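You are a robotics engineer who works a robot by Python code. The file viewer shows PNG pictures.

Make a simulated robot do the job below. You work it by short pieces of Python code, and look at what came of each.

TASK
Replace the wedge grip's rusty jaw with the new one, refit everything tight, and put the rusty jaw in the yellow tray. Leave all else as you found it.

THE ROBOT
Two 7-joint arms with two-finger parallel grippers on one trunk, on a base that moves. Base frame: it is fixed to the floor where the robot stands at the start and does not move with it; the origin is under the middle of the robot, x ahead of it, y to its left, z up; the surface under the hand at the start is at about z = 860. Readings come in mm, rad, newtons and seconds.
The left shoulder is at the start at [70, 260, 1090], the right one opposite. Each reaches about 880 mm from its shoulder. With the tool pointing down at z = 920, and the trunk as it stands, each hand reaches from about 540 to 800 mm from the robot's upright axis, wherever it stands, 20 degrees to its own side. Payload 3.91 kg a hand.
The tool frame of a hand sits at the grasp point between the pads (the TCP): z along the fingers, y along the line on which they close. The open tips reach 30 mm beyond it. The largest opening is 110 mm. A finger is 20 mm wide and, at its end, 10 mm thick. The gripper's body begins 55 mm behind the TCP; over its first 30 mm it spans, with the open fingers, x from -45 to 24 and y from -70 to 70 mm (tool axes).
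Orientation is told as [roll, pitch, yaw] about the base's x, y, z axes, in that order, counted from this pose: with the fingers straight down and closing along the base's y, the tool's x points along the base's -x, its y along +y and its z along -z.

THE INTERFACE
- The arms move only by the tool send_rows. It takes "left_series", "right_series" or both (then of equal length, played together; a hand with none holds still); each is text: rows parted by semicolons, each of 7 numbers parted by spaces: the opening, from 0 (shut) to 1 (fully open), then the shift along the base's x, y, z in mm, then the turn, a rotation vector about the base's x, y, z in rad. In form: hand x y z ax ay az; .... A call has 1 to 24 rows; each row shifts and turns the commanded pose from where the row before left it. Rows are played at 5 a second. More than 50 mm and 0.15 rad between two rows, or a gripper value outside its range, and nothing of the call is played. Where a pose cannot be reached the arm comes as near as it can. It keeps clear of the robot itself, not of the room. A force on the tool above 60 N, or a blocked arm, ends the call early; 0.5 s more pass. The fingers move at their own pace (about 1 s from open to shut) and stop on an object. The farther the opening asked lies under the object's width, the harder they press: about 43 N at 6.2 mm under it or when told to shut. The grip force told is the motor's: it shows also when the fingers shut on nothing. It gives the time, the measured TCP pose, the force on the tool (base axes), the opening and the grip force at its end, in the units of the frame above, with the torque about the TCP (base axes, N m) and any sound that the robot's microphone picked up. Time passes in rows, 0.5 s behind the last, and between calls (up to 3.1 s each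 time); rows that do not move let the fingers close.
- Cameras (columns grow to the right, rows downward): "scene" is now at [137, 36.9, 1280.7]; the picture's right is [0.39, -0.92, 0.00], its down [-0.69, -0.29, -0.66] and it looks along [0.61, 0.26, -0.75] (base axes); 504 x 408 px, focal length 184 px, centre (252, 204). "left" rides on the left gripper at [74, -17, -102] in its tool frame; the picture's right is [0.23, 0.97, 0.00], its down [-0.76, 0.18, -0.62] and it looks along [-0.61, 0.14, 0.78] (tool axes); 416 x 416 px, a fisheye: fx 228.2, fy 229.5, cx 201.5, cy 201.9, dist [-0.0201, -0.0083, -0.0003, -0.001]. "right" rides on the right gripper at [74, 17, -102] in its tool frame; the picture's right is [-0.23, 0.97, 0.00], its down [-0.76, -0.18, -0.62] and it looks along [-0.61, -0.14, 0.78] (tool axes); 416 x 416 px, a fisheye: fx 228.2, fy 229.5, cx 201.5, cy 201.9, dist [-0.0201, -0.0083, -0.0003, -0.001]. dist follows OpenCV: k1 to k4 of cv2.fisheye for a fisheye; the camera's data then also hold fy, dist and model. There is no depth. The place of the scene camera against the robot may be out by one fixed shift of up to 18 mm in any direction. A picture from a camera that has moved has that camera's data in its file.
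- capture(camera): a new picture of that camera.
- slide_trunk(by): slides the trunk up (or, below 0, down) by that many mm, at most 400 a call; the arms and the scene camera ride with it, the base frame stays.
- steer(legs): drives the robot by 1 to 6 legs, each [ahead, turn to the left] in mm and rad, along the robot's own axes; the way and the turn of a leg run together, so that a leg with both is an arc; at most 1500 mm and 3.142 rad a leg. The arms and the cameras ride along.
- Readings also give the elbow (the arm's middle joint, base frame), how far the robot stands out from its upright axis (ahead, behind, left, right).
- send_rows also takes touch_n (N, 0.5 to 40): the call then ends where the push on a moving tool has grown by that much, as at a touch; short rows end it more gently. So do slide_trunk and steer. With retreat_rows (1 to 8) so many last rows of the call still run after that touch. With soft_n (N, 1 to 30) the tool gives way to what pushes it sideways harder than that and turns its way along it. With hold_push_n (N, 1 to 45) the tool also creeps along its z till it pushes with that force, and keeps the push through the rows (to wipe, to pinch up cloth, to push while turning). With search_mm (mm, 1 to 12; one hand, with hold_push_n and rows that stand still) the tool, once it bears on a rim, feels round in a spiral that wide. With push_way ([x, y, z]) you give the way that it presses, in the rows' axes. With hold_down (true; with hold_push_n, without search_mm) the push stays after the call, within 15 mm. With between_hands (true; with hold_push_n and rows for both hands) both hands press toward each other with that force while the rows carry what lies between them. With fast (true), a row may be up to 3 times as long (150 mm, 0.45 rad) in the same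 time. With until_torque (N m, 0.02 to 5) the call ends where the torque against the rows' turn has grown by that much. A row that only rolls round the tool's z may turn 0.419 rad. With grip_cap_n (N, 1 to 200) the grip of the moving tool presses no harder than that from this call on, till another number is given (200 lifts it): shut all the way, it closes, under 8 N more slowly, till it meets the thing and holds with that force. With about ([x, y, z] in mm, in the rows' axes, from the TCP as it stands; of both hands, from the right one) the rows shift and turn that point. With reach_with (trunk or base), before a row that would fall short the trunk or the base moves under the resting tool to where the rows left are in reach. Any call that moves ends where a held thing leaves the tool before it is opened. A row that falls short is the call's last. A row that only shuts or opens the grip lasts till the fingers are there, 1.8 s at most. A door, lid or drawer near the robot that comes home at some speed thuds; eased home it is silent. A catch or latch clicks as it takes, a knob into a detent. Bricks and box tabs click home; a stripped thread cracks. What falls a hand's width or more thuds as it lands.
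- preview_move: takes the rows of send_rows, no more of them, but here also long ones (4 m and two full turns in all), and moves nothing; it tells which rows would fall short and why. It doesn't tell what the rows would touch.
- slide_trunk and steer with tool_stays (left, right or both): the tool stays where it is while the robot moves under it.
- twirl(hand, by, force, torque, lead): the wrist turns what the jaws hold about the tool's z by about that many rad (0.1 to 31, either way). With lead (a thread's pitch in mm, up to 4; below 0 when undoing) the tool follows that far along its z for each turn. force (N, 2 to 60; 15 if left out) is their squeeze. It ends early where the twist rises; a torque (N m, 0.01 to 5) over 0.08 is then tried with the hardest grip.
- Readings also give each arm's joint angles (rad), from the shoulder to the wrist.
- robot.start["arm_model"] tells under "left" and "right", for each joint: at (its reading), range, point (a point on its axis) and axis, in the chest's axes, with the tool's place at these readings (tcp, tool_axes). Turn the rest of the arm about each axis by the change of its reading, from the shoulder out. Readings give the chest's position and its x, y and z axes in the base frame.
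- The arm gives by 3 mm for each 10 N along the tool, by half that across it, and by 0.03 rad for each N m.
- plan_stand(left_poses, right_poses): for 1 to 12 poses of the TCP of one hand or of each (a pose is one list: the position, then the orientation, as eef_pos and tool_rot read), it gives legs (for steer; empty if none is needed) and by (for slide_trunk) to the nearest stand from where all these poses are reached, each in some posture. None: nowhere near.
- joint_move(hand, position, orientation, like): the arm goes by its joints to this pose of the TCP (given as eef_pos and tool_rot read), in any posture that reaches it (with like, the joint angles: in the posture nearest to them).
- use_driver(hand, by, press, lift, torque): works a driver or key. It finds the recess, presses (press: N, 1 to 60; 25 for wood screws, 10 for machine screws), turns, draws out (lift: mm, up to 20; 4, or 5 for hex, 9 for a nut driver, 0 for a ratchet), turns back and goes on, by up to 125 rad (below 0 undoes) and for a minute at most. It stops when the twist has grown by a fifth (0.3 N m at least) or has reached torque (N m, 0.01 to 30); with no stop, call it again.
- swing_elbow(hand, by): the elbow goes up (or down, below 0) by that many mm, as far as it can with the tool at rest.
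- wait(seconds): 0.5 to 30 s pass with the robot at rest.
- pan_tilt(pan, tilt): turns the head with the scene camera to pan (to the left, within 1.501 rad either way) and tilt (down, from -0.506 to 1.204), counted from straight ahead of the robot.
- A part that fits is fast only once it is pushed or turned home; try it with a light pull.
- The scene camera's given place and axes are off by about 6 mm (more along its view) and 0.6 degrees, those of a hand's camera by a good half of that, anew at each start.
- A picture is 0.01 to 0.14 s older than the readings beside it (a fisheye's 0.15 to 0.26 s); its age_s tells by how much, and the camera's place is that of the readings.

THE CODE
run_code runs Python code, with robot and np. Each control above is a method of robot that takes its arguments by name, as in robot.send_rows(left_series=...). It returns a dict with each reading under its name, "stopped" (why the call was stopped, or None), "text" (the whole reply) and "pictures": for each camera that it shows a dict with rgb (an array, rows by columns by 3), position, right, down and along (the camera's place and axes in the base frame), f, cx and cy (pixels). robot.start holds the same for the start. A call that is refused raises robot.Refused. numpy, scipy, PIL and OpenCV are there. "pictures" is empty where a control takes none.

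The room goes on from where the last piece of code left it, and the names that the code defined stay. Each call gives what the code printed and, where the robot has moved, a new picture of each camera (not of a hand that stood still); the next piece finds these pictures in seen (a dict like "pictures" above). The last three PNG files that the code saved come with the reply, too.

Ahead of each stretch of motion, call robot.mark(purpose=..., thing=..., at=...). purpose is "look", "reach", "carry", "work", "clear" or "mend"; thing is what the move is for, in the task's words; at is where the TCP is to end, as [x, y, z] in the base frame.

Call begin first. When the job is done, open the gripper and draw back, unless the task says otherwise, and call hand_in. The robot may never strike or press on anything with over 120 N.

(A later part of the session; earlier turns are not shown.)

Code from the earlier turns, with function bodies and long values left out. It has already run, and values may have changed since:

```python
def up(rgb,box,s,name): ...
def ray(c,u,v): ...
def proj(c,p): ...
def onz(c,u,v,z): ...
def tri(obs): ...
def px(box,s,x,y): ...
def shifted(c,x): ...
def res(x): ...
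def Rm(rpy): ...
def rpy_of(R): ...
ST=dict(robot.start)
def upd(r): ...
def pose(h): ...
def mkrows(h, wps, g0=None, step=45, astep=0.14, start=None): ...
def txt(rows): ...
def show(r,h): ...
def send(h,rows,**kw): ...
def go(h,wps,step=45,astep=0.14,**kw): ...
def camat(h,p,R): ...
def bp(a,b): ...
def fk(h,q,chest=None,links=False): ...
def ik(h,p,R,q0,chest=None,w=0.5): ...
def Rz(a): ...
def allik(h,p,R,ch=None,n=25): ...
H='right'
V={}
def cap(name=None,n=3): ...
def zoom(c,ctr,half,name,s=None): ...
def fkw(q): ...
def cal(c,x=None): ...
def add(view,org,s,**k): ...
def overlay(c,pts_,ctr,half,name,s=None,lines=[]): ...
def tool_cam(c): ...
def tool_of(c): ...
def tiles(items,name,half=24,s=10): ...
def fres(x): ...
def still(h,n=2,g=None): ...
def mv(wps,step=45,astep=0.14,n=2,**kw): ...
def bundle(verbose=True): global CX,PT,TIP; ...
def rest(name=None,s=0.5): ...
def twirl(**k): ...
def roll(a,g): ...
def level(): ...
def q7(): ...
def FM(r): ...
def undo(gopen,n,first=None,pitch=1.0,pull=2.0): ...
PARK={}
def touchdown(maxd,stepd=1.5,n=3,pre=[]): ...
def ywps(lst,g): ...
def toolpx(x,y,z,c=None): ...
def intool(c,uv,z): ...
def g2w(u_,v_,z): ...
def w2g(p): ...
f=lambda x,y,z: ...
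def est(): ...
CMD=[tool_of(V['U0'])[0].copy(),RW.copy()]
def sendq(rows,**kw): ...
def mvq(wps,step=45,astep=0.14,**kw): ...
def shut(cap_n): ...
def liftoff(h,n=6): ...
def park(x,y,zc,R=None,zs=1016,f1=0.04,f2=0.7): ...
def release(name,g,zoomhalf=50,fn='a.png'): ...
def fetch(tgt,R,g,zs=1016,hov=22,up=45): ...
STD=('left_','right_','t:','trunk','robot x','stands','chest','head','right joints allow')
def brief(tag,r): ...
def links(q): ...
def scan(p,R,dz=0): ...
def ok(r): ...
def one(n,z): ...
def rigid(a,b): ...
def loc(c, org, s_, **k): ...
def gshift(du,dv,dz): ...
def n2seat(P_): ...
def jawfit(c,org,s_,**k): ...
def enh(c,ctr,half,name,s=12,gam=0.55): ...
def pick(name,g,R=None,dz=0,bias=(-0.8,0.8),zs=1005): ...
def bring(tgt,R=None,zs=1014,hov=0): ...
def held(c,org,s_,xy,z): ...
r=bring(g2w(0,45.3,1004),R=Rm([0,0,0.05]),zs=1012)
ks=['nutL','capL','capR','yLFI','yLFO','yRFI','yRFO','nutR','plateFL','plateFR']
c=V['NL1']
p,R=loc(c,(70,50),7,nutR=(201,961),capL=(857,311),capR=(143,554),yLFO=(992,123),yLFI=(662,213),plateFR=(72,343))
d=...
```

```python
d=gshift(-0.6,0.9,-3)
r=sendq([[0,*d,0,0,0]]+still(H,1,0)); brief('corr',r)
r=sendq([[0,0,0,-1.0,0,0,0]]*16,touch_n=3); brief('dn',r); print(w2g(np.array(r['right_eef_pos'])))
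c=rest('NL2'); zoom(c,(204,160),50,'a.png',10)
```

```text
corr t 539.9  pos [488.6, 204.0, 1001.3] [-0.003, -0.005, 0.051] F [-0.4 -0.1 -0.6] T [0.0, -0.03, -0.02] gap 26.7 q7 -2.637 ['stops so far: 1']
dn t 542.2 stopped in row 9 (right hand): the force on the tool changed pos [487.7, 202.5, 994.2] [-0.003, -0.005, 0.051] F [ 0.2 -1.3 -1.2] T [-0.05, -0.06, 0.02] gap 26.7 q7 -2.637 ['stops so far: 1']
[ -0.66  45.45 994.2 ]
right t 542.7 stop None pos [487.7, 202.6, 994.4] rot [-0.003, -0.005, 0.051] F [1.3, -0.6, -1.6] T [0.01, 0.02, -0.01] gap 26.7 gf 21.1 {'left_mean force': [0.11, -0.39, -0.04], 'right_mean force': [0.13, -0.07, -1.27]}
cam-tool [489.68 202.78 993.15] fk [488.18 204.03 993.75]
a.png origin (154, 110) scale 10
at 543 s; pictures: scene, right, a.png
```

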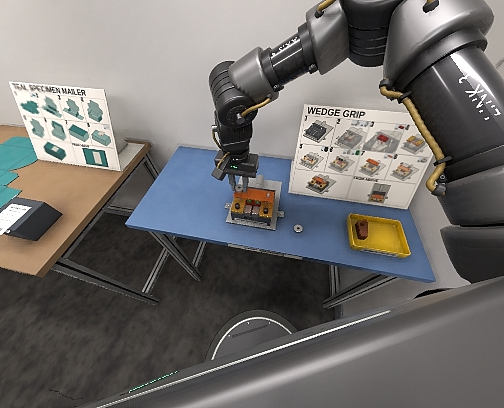

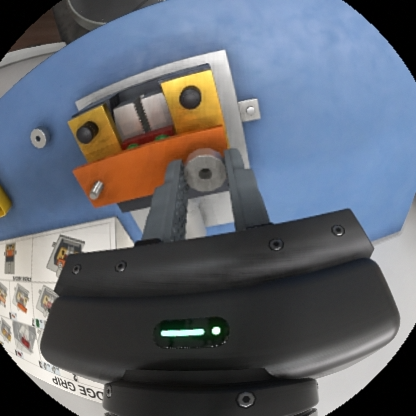

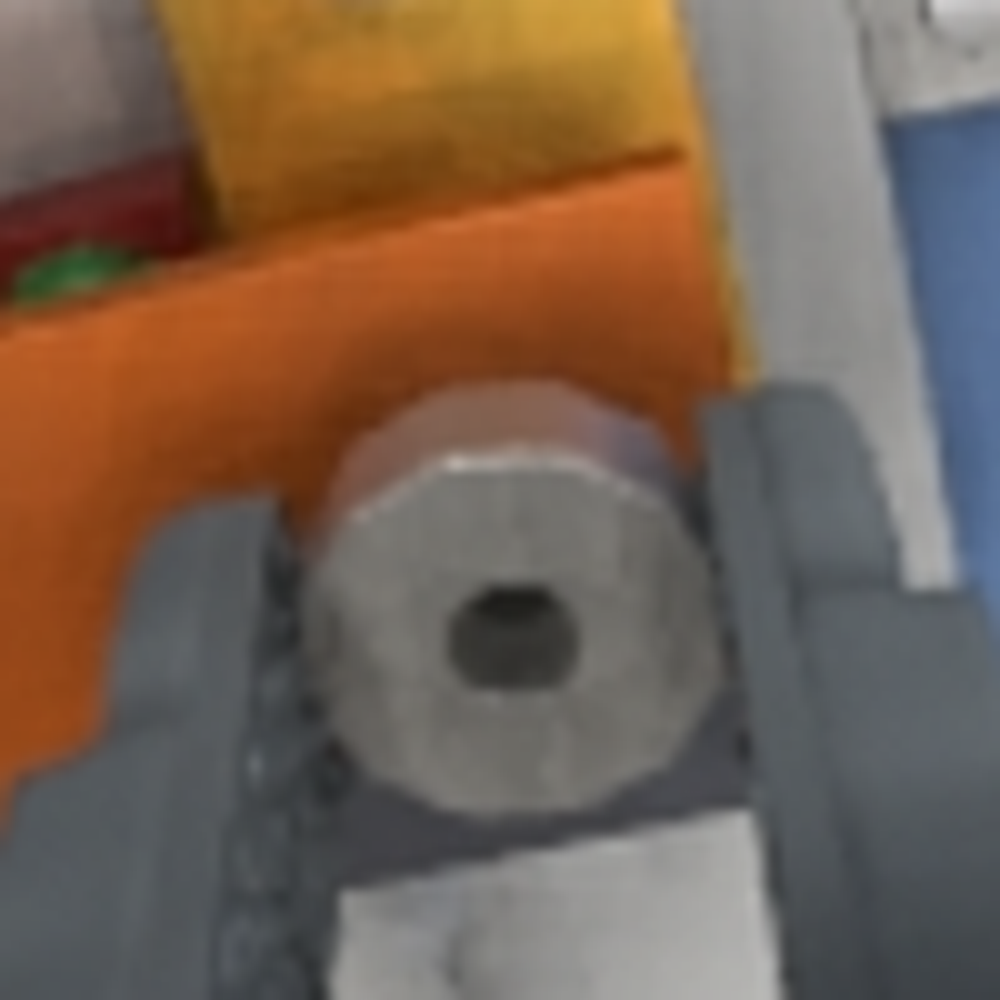

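```python
robot.mark(purpose="work",thing="left thumb nut",at=g2w(0,45.3,986.5).tolist())
r=sendq(roll(5.236,0),hold_push_n=3,until_torque=0.25); brief('turn',r); print(r['text'][-600:]); print(w2g(np.array(r['right_eef_pos'])))
c=cap('NL3'); zoom(c,(204,160),50,'a.png',10)
```

```text
turn t 546.1  pos [489.0, 203.0, 990.6] [-0.002, -0.008, 1.093] F [1.6 0.  3.7] T [0.0, 0.01, 0.04] gap 26.6 q7 2.417 ['stops so far: 1']
.008, 1.093]
right_wrist_force: [1.6, 0.0, 3.7]
right_wrist_torque: [0.0, 0.01, 0.04]
right_finger_gap: 26.6
right_grip_force: 19.9
right_joint angles: [1.705, 0.155, -1.679, 1.578, -1.482, 0.126, 2.417]
right_elbow: [530.1, -26.2, 1274.5]
right joints allow a turn about the tool's z of: [0.524, -5.76]
trunk travel left (down, up): [-736.0, 204.0]
robot x, y, heading: [2.6, -1.0, 0.519]
stands out: [575.0, 284.0, 535.0, 349.0]
chest position: [0.3, 1.0, 1225.5]
chest axes: [[0.8676, 0.4973, -0.0003], [-0.4973, 0.8676, 0.0], [0.0002, 0.0001, 1.0]]
head pan, tilt: [-0.248, 0.949]
stops so far: 1
[  0.67  45.85 990.6 ]
a.png origin (154, 110) scale 10
at 546 s; pictures: scene, right, a.png
```

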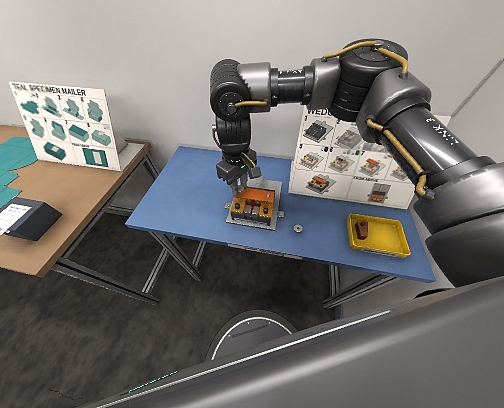

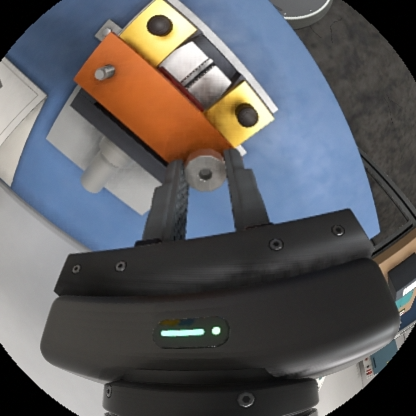

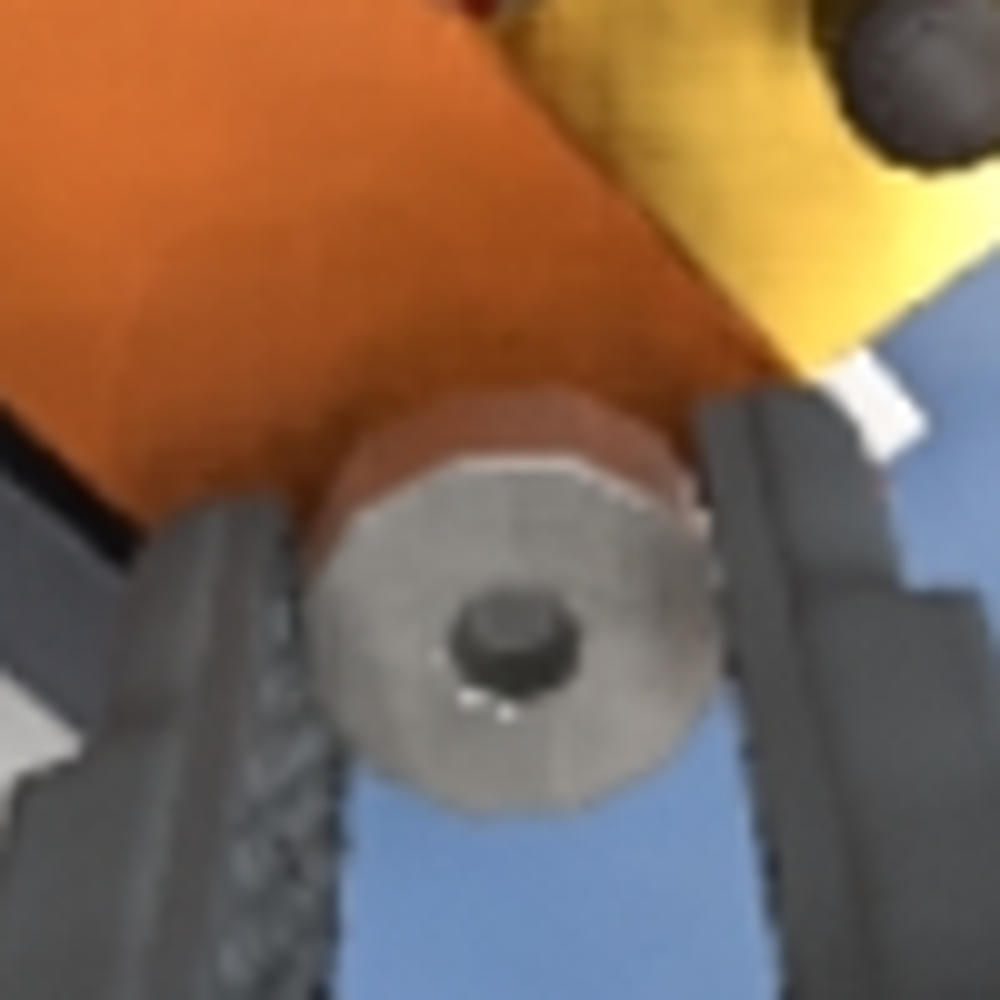

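```python
def back(a=5.236,dz=0,dxy=(0,0),g=0.34,cap_n=20):
    rows=roll(-a,g); n=len(rows); rows=[[g,dxy[0]/n,dxy[1]/n,0]+w[4:] for w in rows]
    r=sendq([[g,0,0,dz,0,0,0]]+rows+[[0,0,0,0,0,0,0]],grip_cap_n=cap_n); brief('back',r); return r
def fwd(a=5.236,n=13,tq=0.2,lead=1.0):
    r=sendq([[0,0,0,-lead*a/n/6.283,0,0,-a/n]]*n,until_torque=tq); brief('fwd',r); print('    ',w2g(np.array(r['right_eef_pos'])), r['right_grip_force']); return r
r=back(dz=0.8); r=fwd()
if not r['stopped']:
    r=back(); r=fwd()
c=cap('NL4'); zoom(c,(204,160),50,'a.png',10)
```

```text
back t 550.6  pos [487.4, 203.4, 991.0] [0.0, -0.005, 0.056] F [ 0.2 -0.7  0.8] T [-0.02, 0.02, 0.01] gap 27.5 q7 -2.608 ['stops so far: 1']
fwd t 553.7  pos [488.1, 203.1, 990.1] [-0.003, -0.001, 1.095] F [ 1.1 -2.2  4.7] T [-0.01, -0.02, 0.02] gap 27.4 q7 2.496 ['stops so far: 1']
     [ -0.22  46.02 990.1 ] 16.9
back t 558.6  pos [488.4, 202.9, 988.0] [-0.001, -0.006, 0.055] F [-1.1 -1.3  0.2] T [0.0, 0.04, -0.01] gap 25.3 q7 -2.601 ['stops so far: 1']
fwd t 561.7  pos [488.6, 202.9, 987.1] [-0.002, -0.005, 1.096] F [2.6 0.3 0.5] T [0.05, 0.03, 0.02] gap 25.3 q7 2.492 ['stops so far: 1']
     [  0.27  45.78 987.1 ] 20.7
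a.png origin (154, 110) scale 10
at 562 s; pictures: scene, a.png
```

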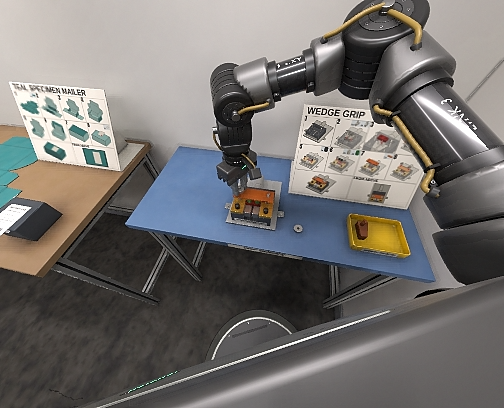

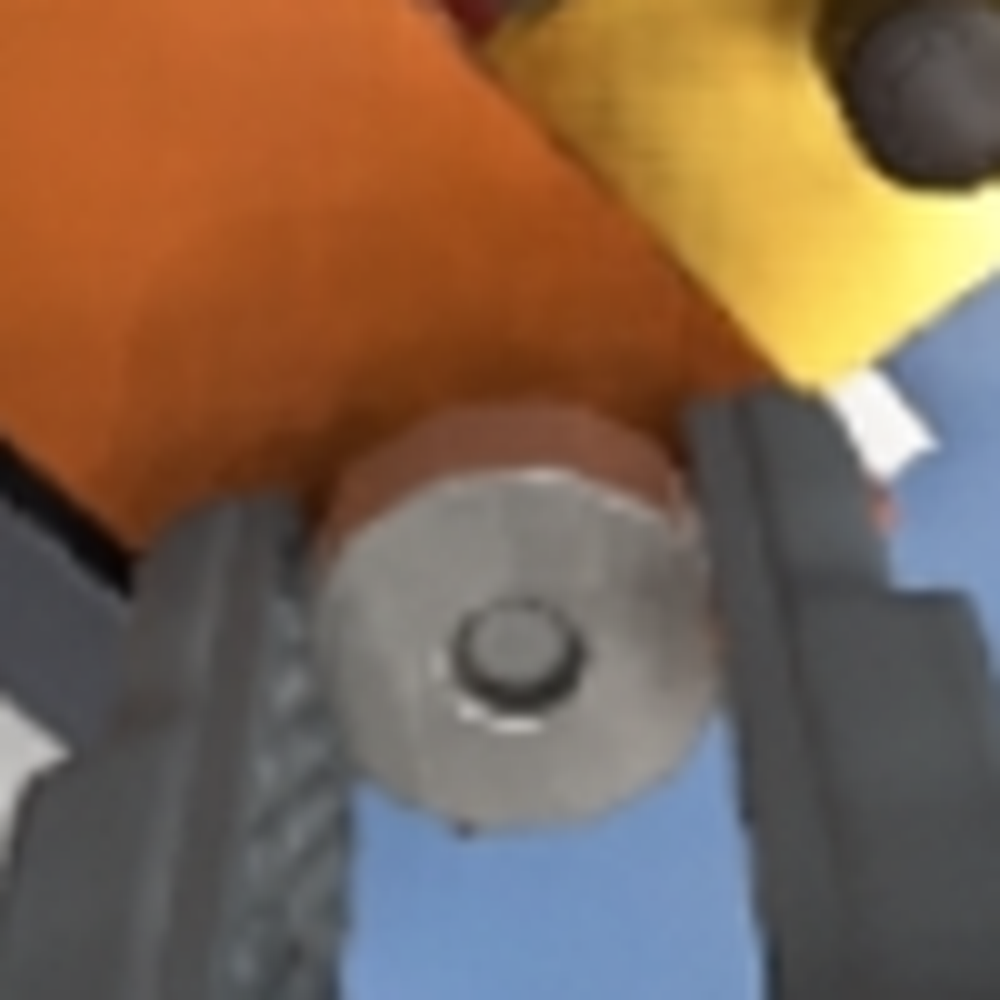

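```python
r=back(dz=0.3); r=fwd(n=18,tq=0.15)
print(r['stopped'])
c=cap('NL5'); zoom(c,(204,160),50,'a.png',10)
```

```text
back t 566.7  pos [488.3, 204.3, 989.0] [0.0, -0.006, 0.057] F [ 0.5 -0.3  0.7] T [-0.02, 0.03, 0.01] gap 26.7 q7 -2.609 ['stops so far: 1']
fwd t 570.8  pos [487.6, 203.2, 988.1] [0.001, -0.003, 1.096] F [ 0.2 -1.6  0.8] T [-0.02, 0.0, 0.04] gap 26.6 q7 2.492 ['stops so far: 1']
     [ -0.71  46.16 988.1 ] 21.2
None
a.png origin (154, 110) scale 10
at 571 s; pictures: scene, a.png
```

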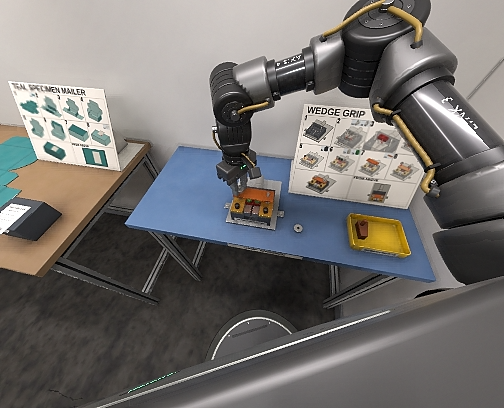

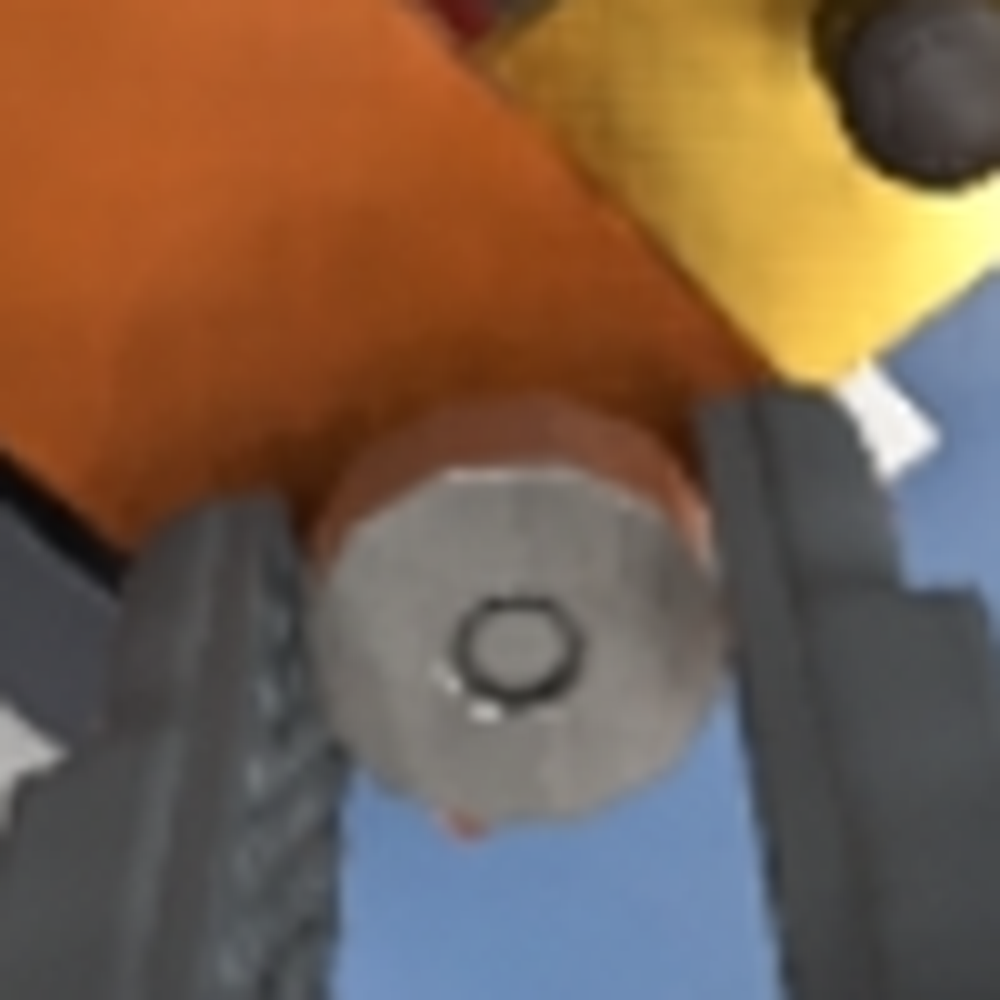

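```python
r=back(dz=0.0); r=fwd(n=24,tq=0.15)
print(r['stopped'])
c=cap('NL6'); zoom(c,(204,160),50,'a.png',10)
```

```text
back t 575.6  pos [488.1, 202.6, 988.7] [-0.001, -0.006, 0.052] F [ 0.1 -1.3  0.9] T [0.05, 0.0, -0.01] gap 26.9 q7 -2.599 ['stops so far: 1']
fwd t 580.9  pos [488.8, 203.3, 987.4] [0.001, -0.003, 1.097] F [-1.5 -0.9  0.5] T [-0.06, -0.04, -0.05] gap 26.9 q7 2.498 ['stops so far: 1']
     [  0.5   46.17 987.4 ] 19.9
None
a.png origin (154, 110) scale 10
at 581 s; pictures: scene, a.png
```

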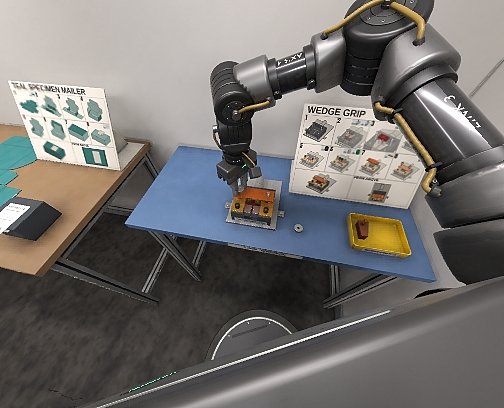

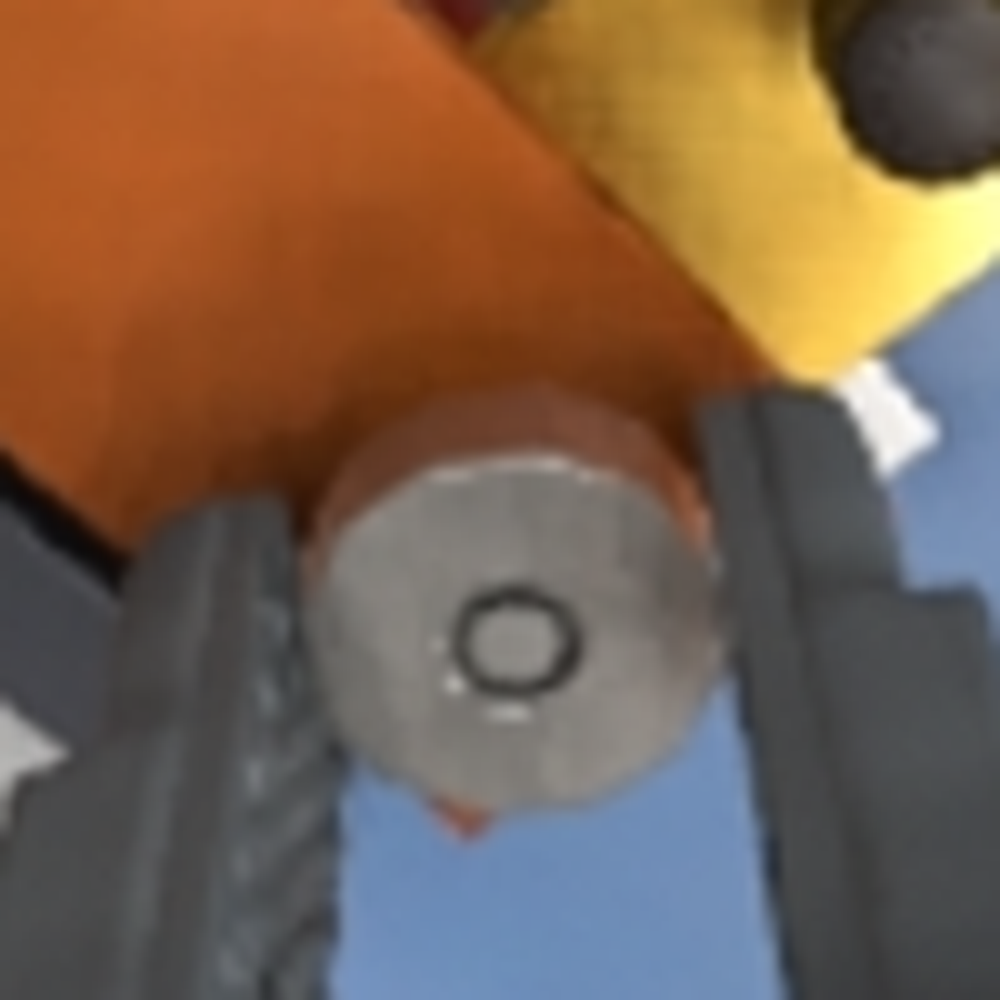

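```python
r=back(dz=0.0); r=fwd(n=24,tq=0.15)
print(r['stopped'])
c=cap('NL7'); zoom(c,(204,160),50,'a.png',10); zoom(V['L'],(204,160),50,'b.png',10); zoom(V['E'],(204,160),50,'c.png',10)
```

```text
back t 585.6  pos [488.2, 202.8, 989.0] [0.0, -0.006, 0.055] F [-0.3 -0.4  0.4] T [0.04, 0.01, 0.04] gap 25.3 q7 -2.623 ['stops so far: 1']
fwd t 586.8 stopped in row 4 (right hand): the torque grew by the amount pos [488.4, 202.8, 988.9] [-0.002, -0.005, -0.466] F [-1.2 -0.8  0.6] T [-0.05, -0.03, -0.21] gap 25.2 q7 -2.142 ['stops so far: 1']
     [  0.06  45.7  988.9 ] 20.6
stopped in row 4 (right hand): the torque grew by the amount asked; the commanded pose is now the measured one
a.png origin (154, 110) scale 10
b.png origin (154, 110) scale 10
c.png origin (154, 110) scale 10
at 587 s; pictures: scene, right, a.png, b.png, c.png
```

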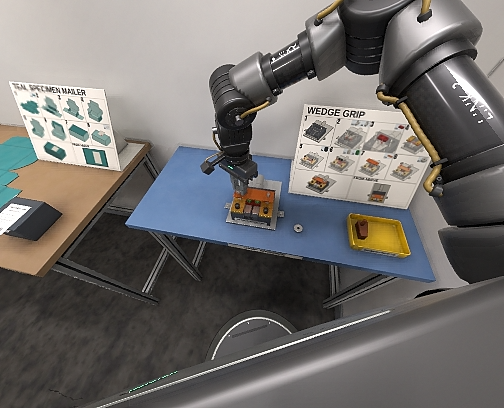

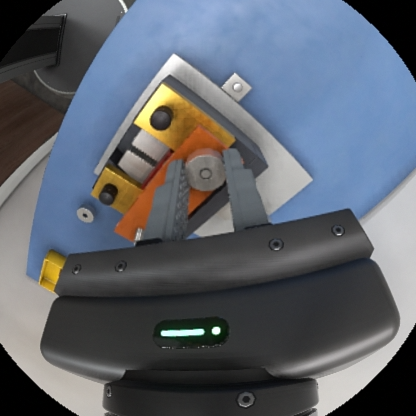

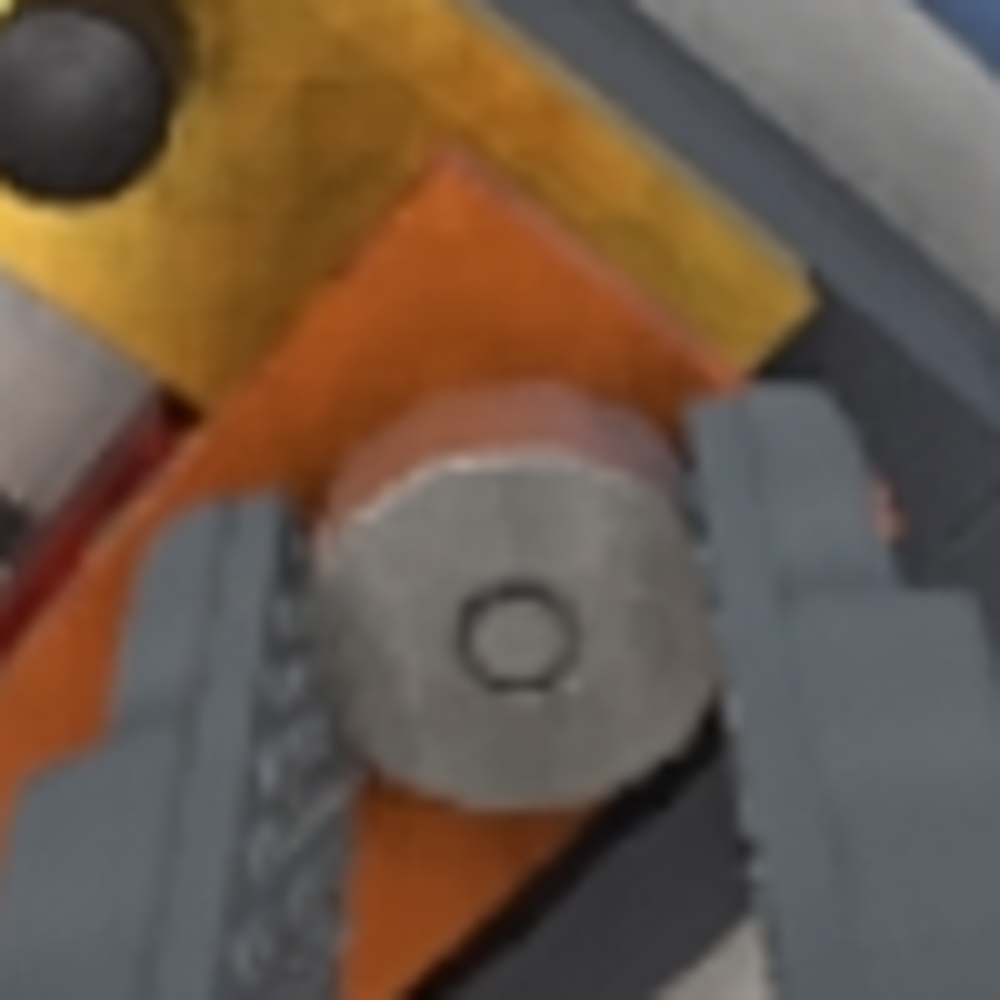

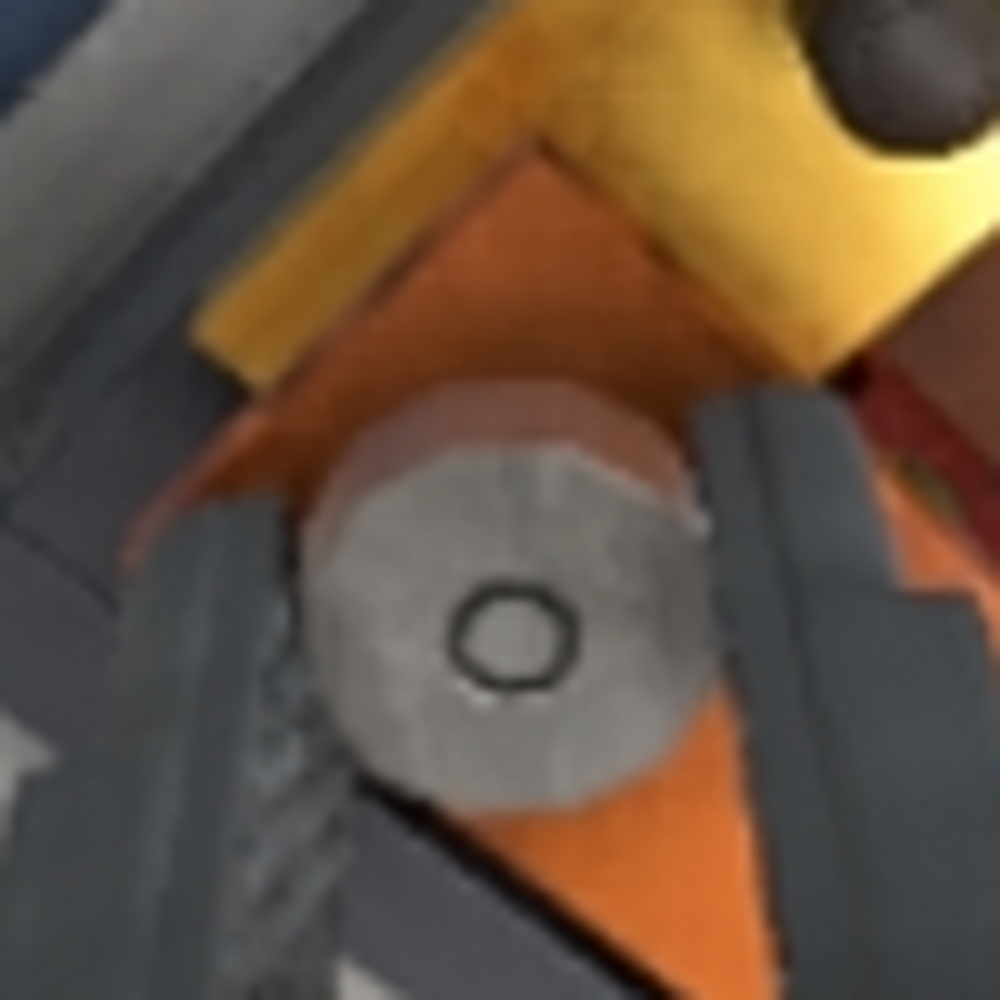

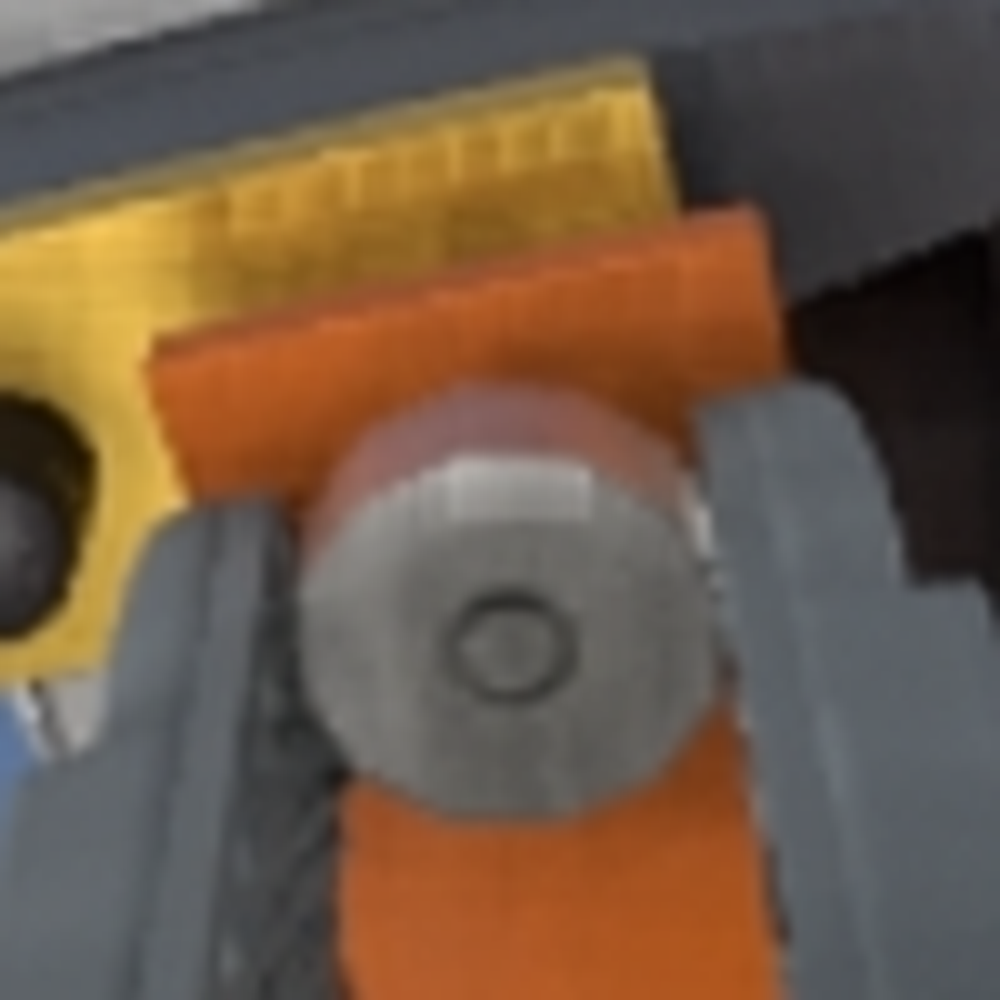

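```python
for i in range(6):
    r=sendq([[0,0,0,0,0,0,-0.04]]); T=r['right_wrist_torque'][2]
    print(i,r['right_tool_rot'][2],T,r['right_finger_gap'],r['right_grip_force'],r['right_wrist_force'],[l for l in r['text'].split('\n') if 'sound' in l or 'crack' in l])
    if abs(T)>0.24 : break
c=cap('NL8'); zoom(c,(204,160),50,'a.png',10)
```

```text
0 -0.485 0.26 25.2 20.1 [0.0, -0.9, 0.8] []
a.png origin (154, 110) scale 10
at 588 s; pictures: scene, a.png
```

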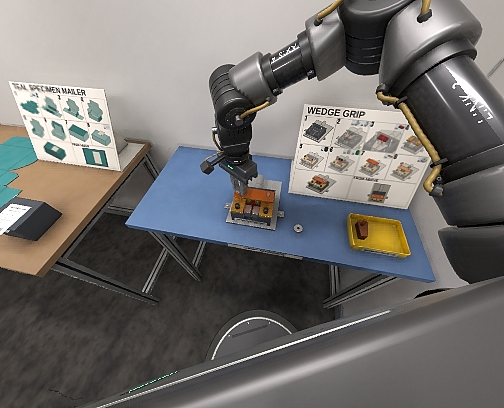

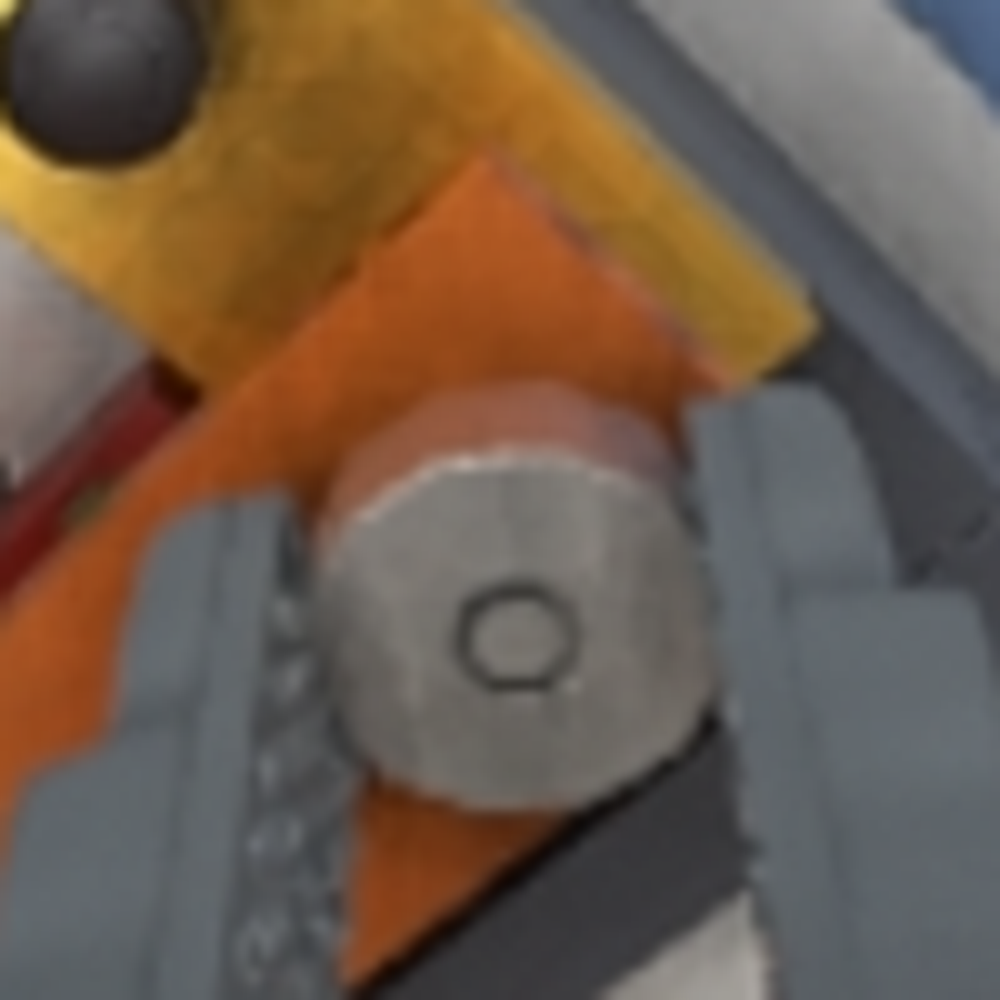

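```python
for i in range(2):
    r=sendq([[0,0,0,0,0,0,-0.04]]); T=r['right_wrist_torque'][2]
    print(i,r['right_tool_rot'][2],T,r['right_finger_gap'],r['right_grip_force'],r['right_wrist_force'],[l for l in r['text'].split('\n') if l and not l.startswith(STD)])
    if abs(T)>0.29 : break
z0=r['right_eef_pos'][2]
r=sendq([[0,0,0,1.0,0,0,0]]*5,touch_n=4); brief('pull',r); print(r['stopped'],r['right_eef_pos'][2]-z0)
c=cap('NL9'); zoom(c,(204,160),50,'a.png',10)
```

```text
0 -0.521 0.36 25.2 20.9 [0.0, -0.3, -0.2] ['stops so far: 1']
pull t 589.2 stopped in row 3 (right hand): the force on the tool changed pos [488.2, 202.9, 988.9] [-0.002, -0.007, -0.528] F [-0.7  0.1  0.2] T [0.07, -0.14, 0.02] gap 25.2 q7 -2.086 ['stops so far: 1']
stopped in row 3 (right hand): the force on the tool changed by as much as was asked; the commanded pose now lies on the row's line, as far along as the tool got 0.0
a.png origin (154, 110) scale 10
at 589 s; pictures: scene, a.png
```

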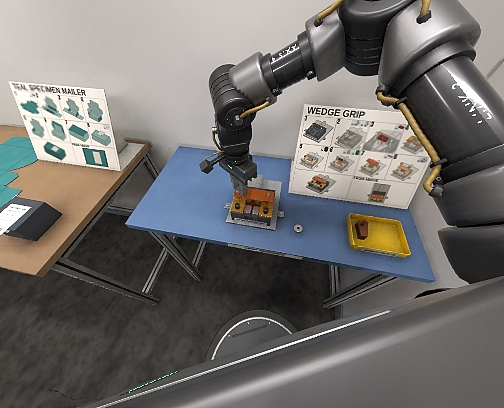

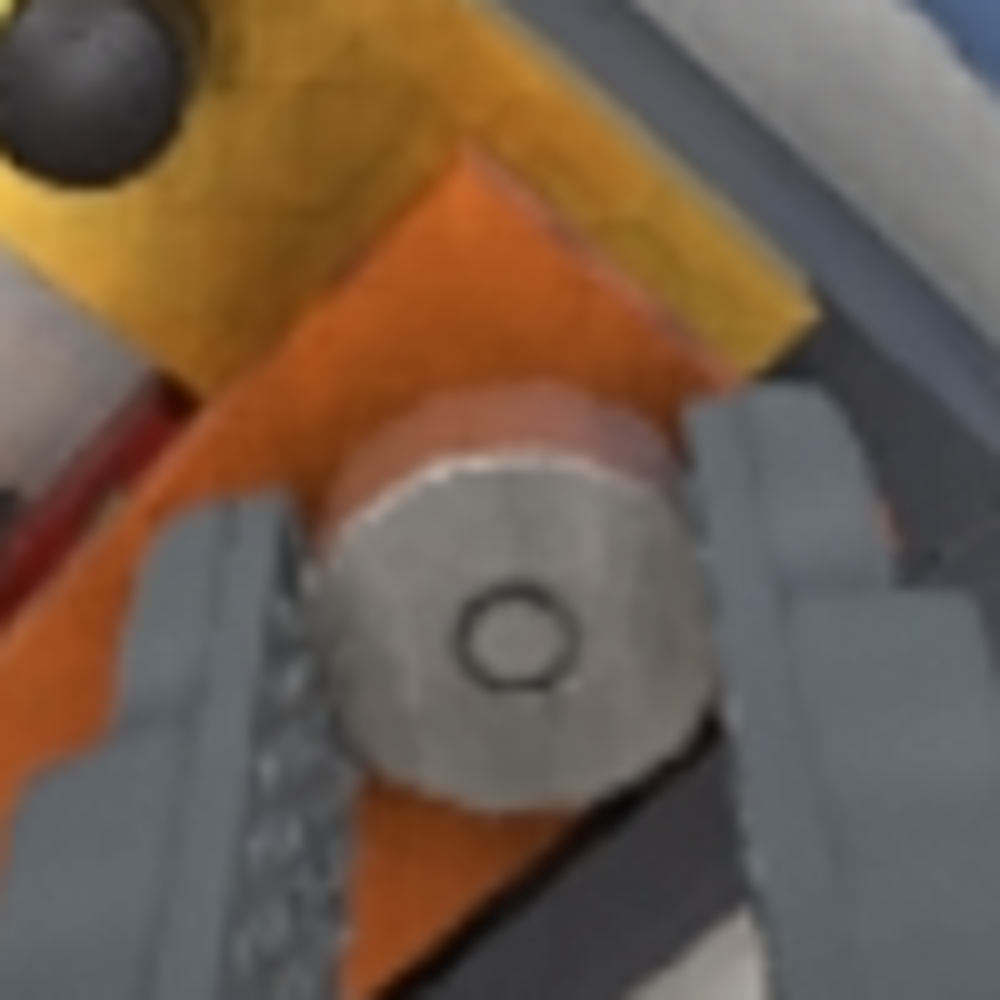

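```python
CMD[1]=Rm([0,0,ST['right_tool_rot'][2]])
robot.mark(purpose="clear",thing="left thumb nut",at=[*CMD[0][:2].tolist(),1005])
r=sendq(still(H,1,0.35)); brief('open',r)
robot.mark(purpose="reach",thing="right thumb nut",at=PARK['nutR_'][2].tolist())
r=pick('nutR_',0.35,R=Rm([0,0,0.0]),bias=(0,0),dz=0.8,zs=1008)
c=rest('NR0'); zoom(c,(204,170),50,'a.png',10)
```

```text
open t 589.7  pos [488.7, 203.5, 987.7] [-0.004, -0.004, -0.535] F [-0.65 -0.58  0.07] T [-0.03, 0.02, -0.01] gap 38.3 q7 -2.082 ['stops so far: 1']
mv t 592.6  pos [450.6, -5.6, 891.6] [0.0, -0.007, -0.007] F [0.1 0.2 0.2] T [0.01, 0.03, 0.04] gap 38.3 q7 -2.532 ['stops so far: 1']
   err [-0.4 -0.  -1.7]
right t 593.1 stop None pos [450.4, -5.3, 891.6] rot [0.0, -0.007, -0.007] F [-0.9, -0.2, 0.1] T [0.03, 0.0, 0.01] gap 38.3 gf 0.2 {'left_mean force': [-0.03, 0.19, -0.21], 'right_mean force': [-0.09, 0.18, -0.26]}
cam-tool [450.56  -3.54 892.42] fk [449.79  -5.42 891.93]
a.png origin (154, 120) scale 10
at 593 s; pictures: scene, right, a.png
```

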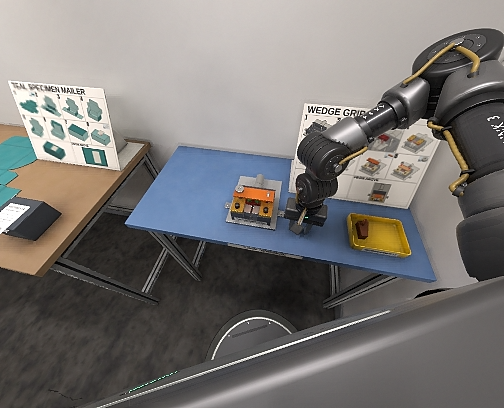

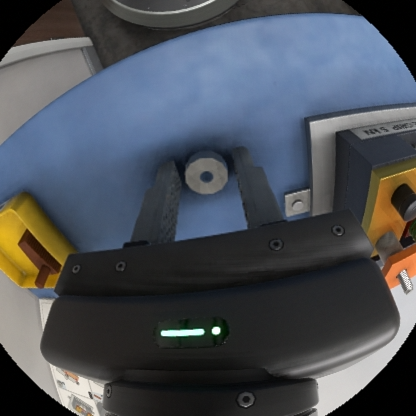

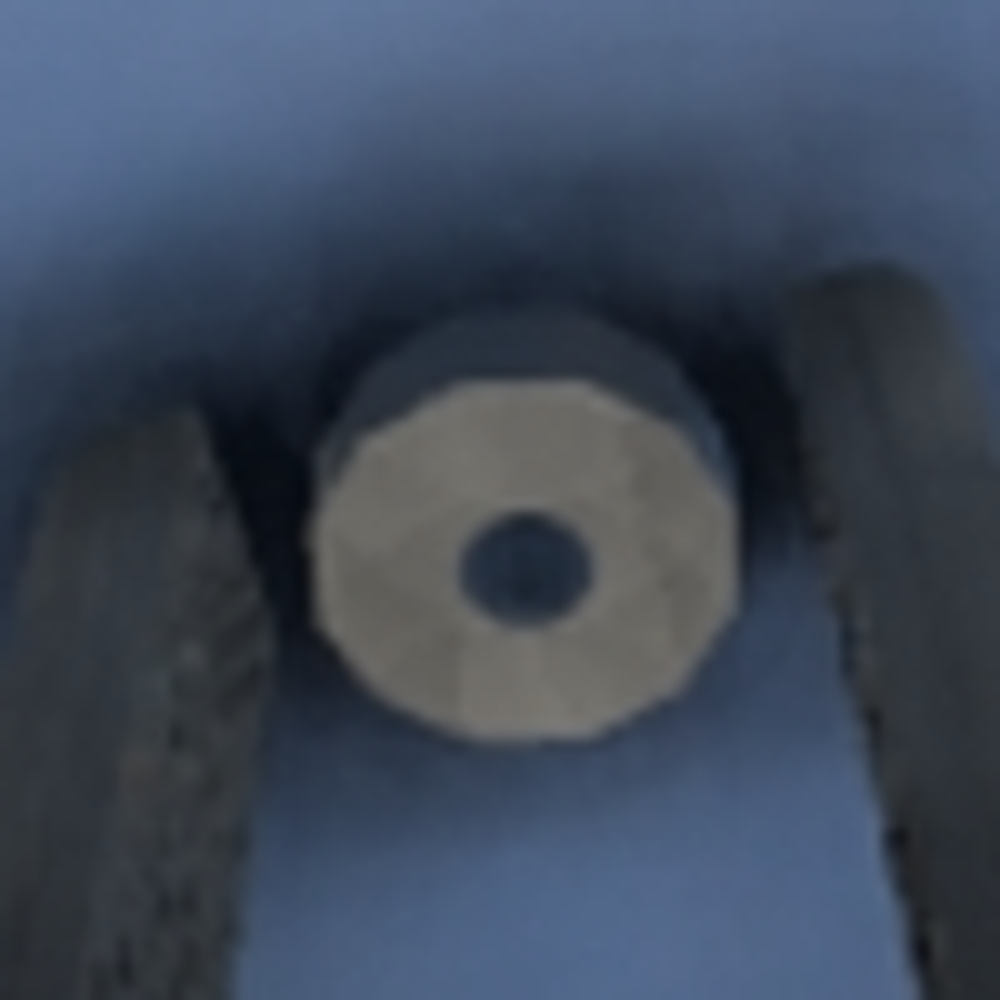

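```python
c=V['NR0']; p,R=tool_of(c)
t=held(c,(154,120),10,(527,569),20.1)[0]; print(p,t)
robot.mark(purpose="carry",thing="right thumb nut",at=g2w(0,-45.3,990).tolist())
d=R@np.array([t[0],t[1]+0.1,0]); d[2]=0.5
r=sendq([[0.3,*d,0,0,0]]+[[0,0,0,0,0,0,0]]+still(H,2,0),grip_cap_n=20); brief('shut',r)
r=bring(g2w(-0.2,-45.0,1004),R=Rm([0,0,0.05]),zs=1012)
c=rest('NR1'); zoom(c,(204,160),50,'a.png',10); overlay(c,[PT[k] for k in ['nutL','capL','capR','yLFI','yLFO','yRFI','yRFO','nutR','plateFL','plateFR']],(230,120),80,'b.png',7); print(w2g(c['tcp']))
```

```text
[450.46  -4.6  891.93] [-1.57  0.22 20.1 ]
shut t 594.6  pos [450.9, -4.0, 893.2] [-0.002, -0.007, -0.008] F [-0.12 -0.14  0.37] T [0.0, -0.01, -0.03] gap 26.5 q7 -2.538 ['stops so far: 1']
mv t 596.9  pos [493.6, 112.1, 1003.3] [-0.003, -0.006, 0.043] F [-0.9  0.5 -0.6] T [0.0, -0.02, 0.01] gap 26.5 q7 -2.658 ['stops so far: 1']
   err [-1.34 -0.24 -0.7 ]
right t 597.4 stop None pos [493.6, 112.3, 1003.0] rot [-0.003, -0.006, 0.043] F [0.4, 1.2, -0.1] T [0.01, -0.03, -0.01] gap 26.5 gf 21.6 {'left_mean force': [0.19, -0.39, -0.13], 'right_mean force': [-0.08, 0.14, -0.81]}
cam-tool [ 494.01  113.07 1001.91] fk [ 494.03  113.14 1004.4 ]
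a.png origin (154, 110) scale 10
b.png origin (150, 40) scale 7
[  -1.53  -44.94 1003.  ]
at 597 s; pictures: scene, right, a.png, b.png
```

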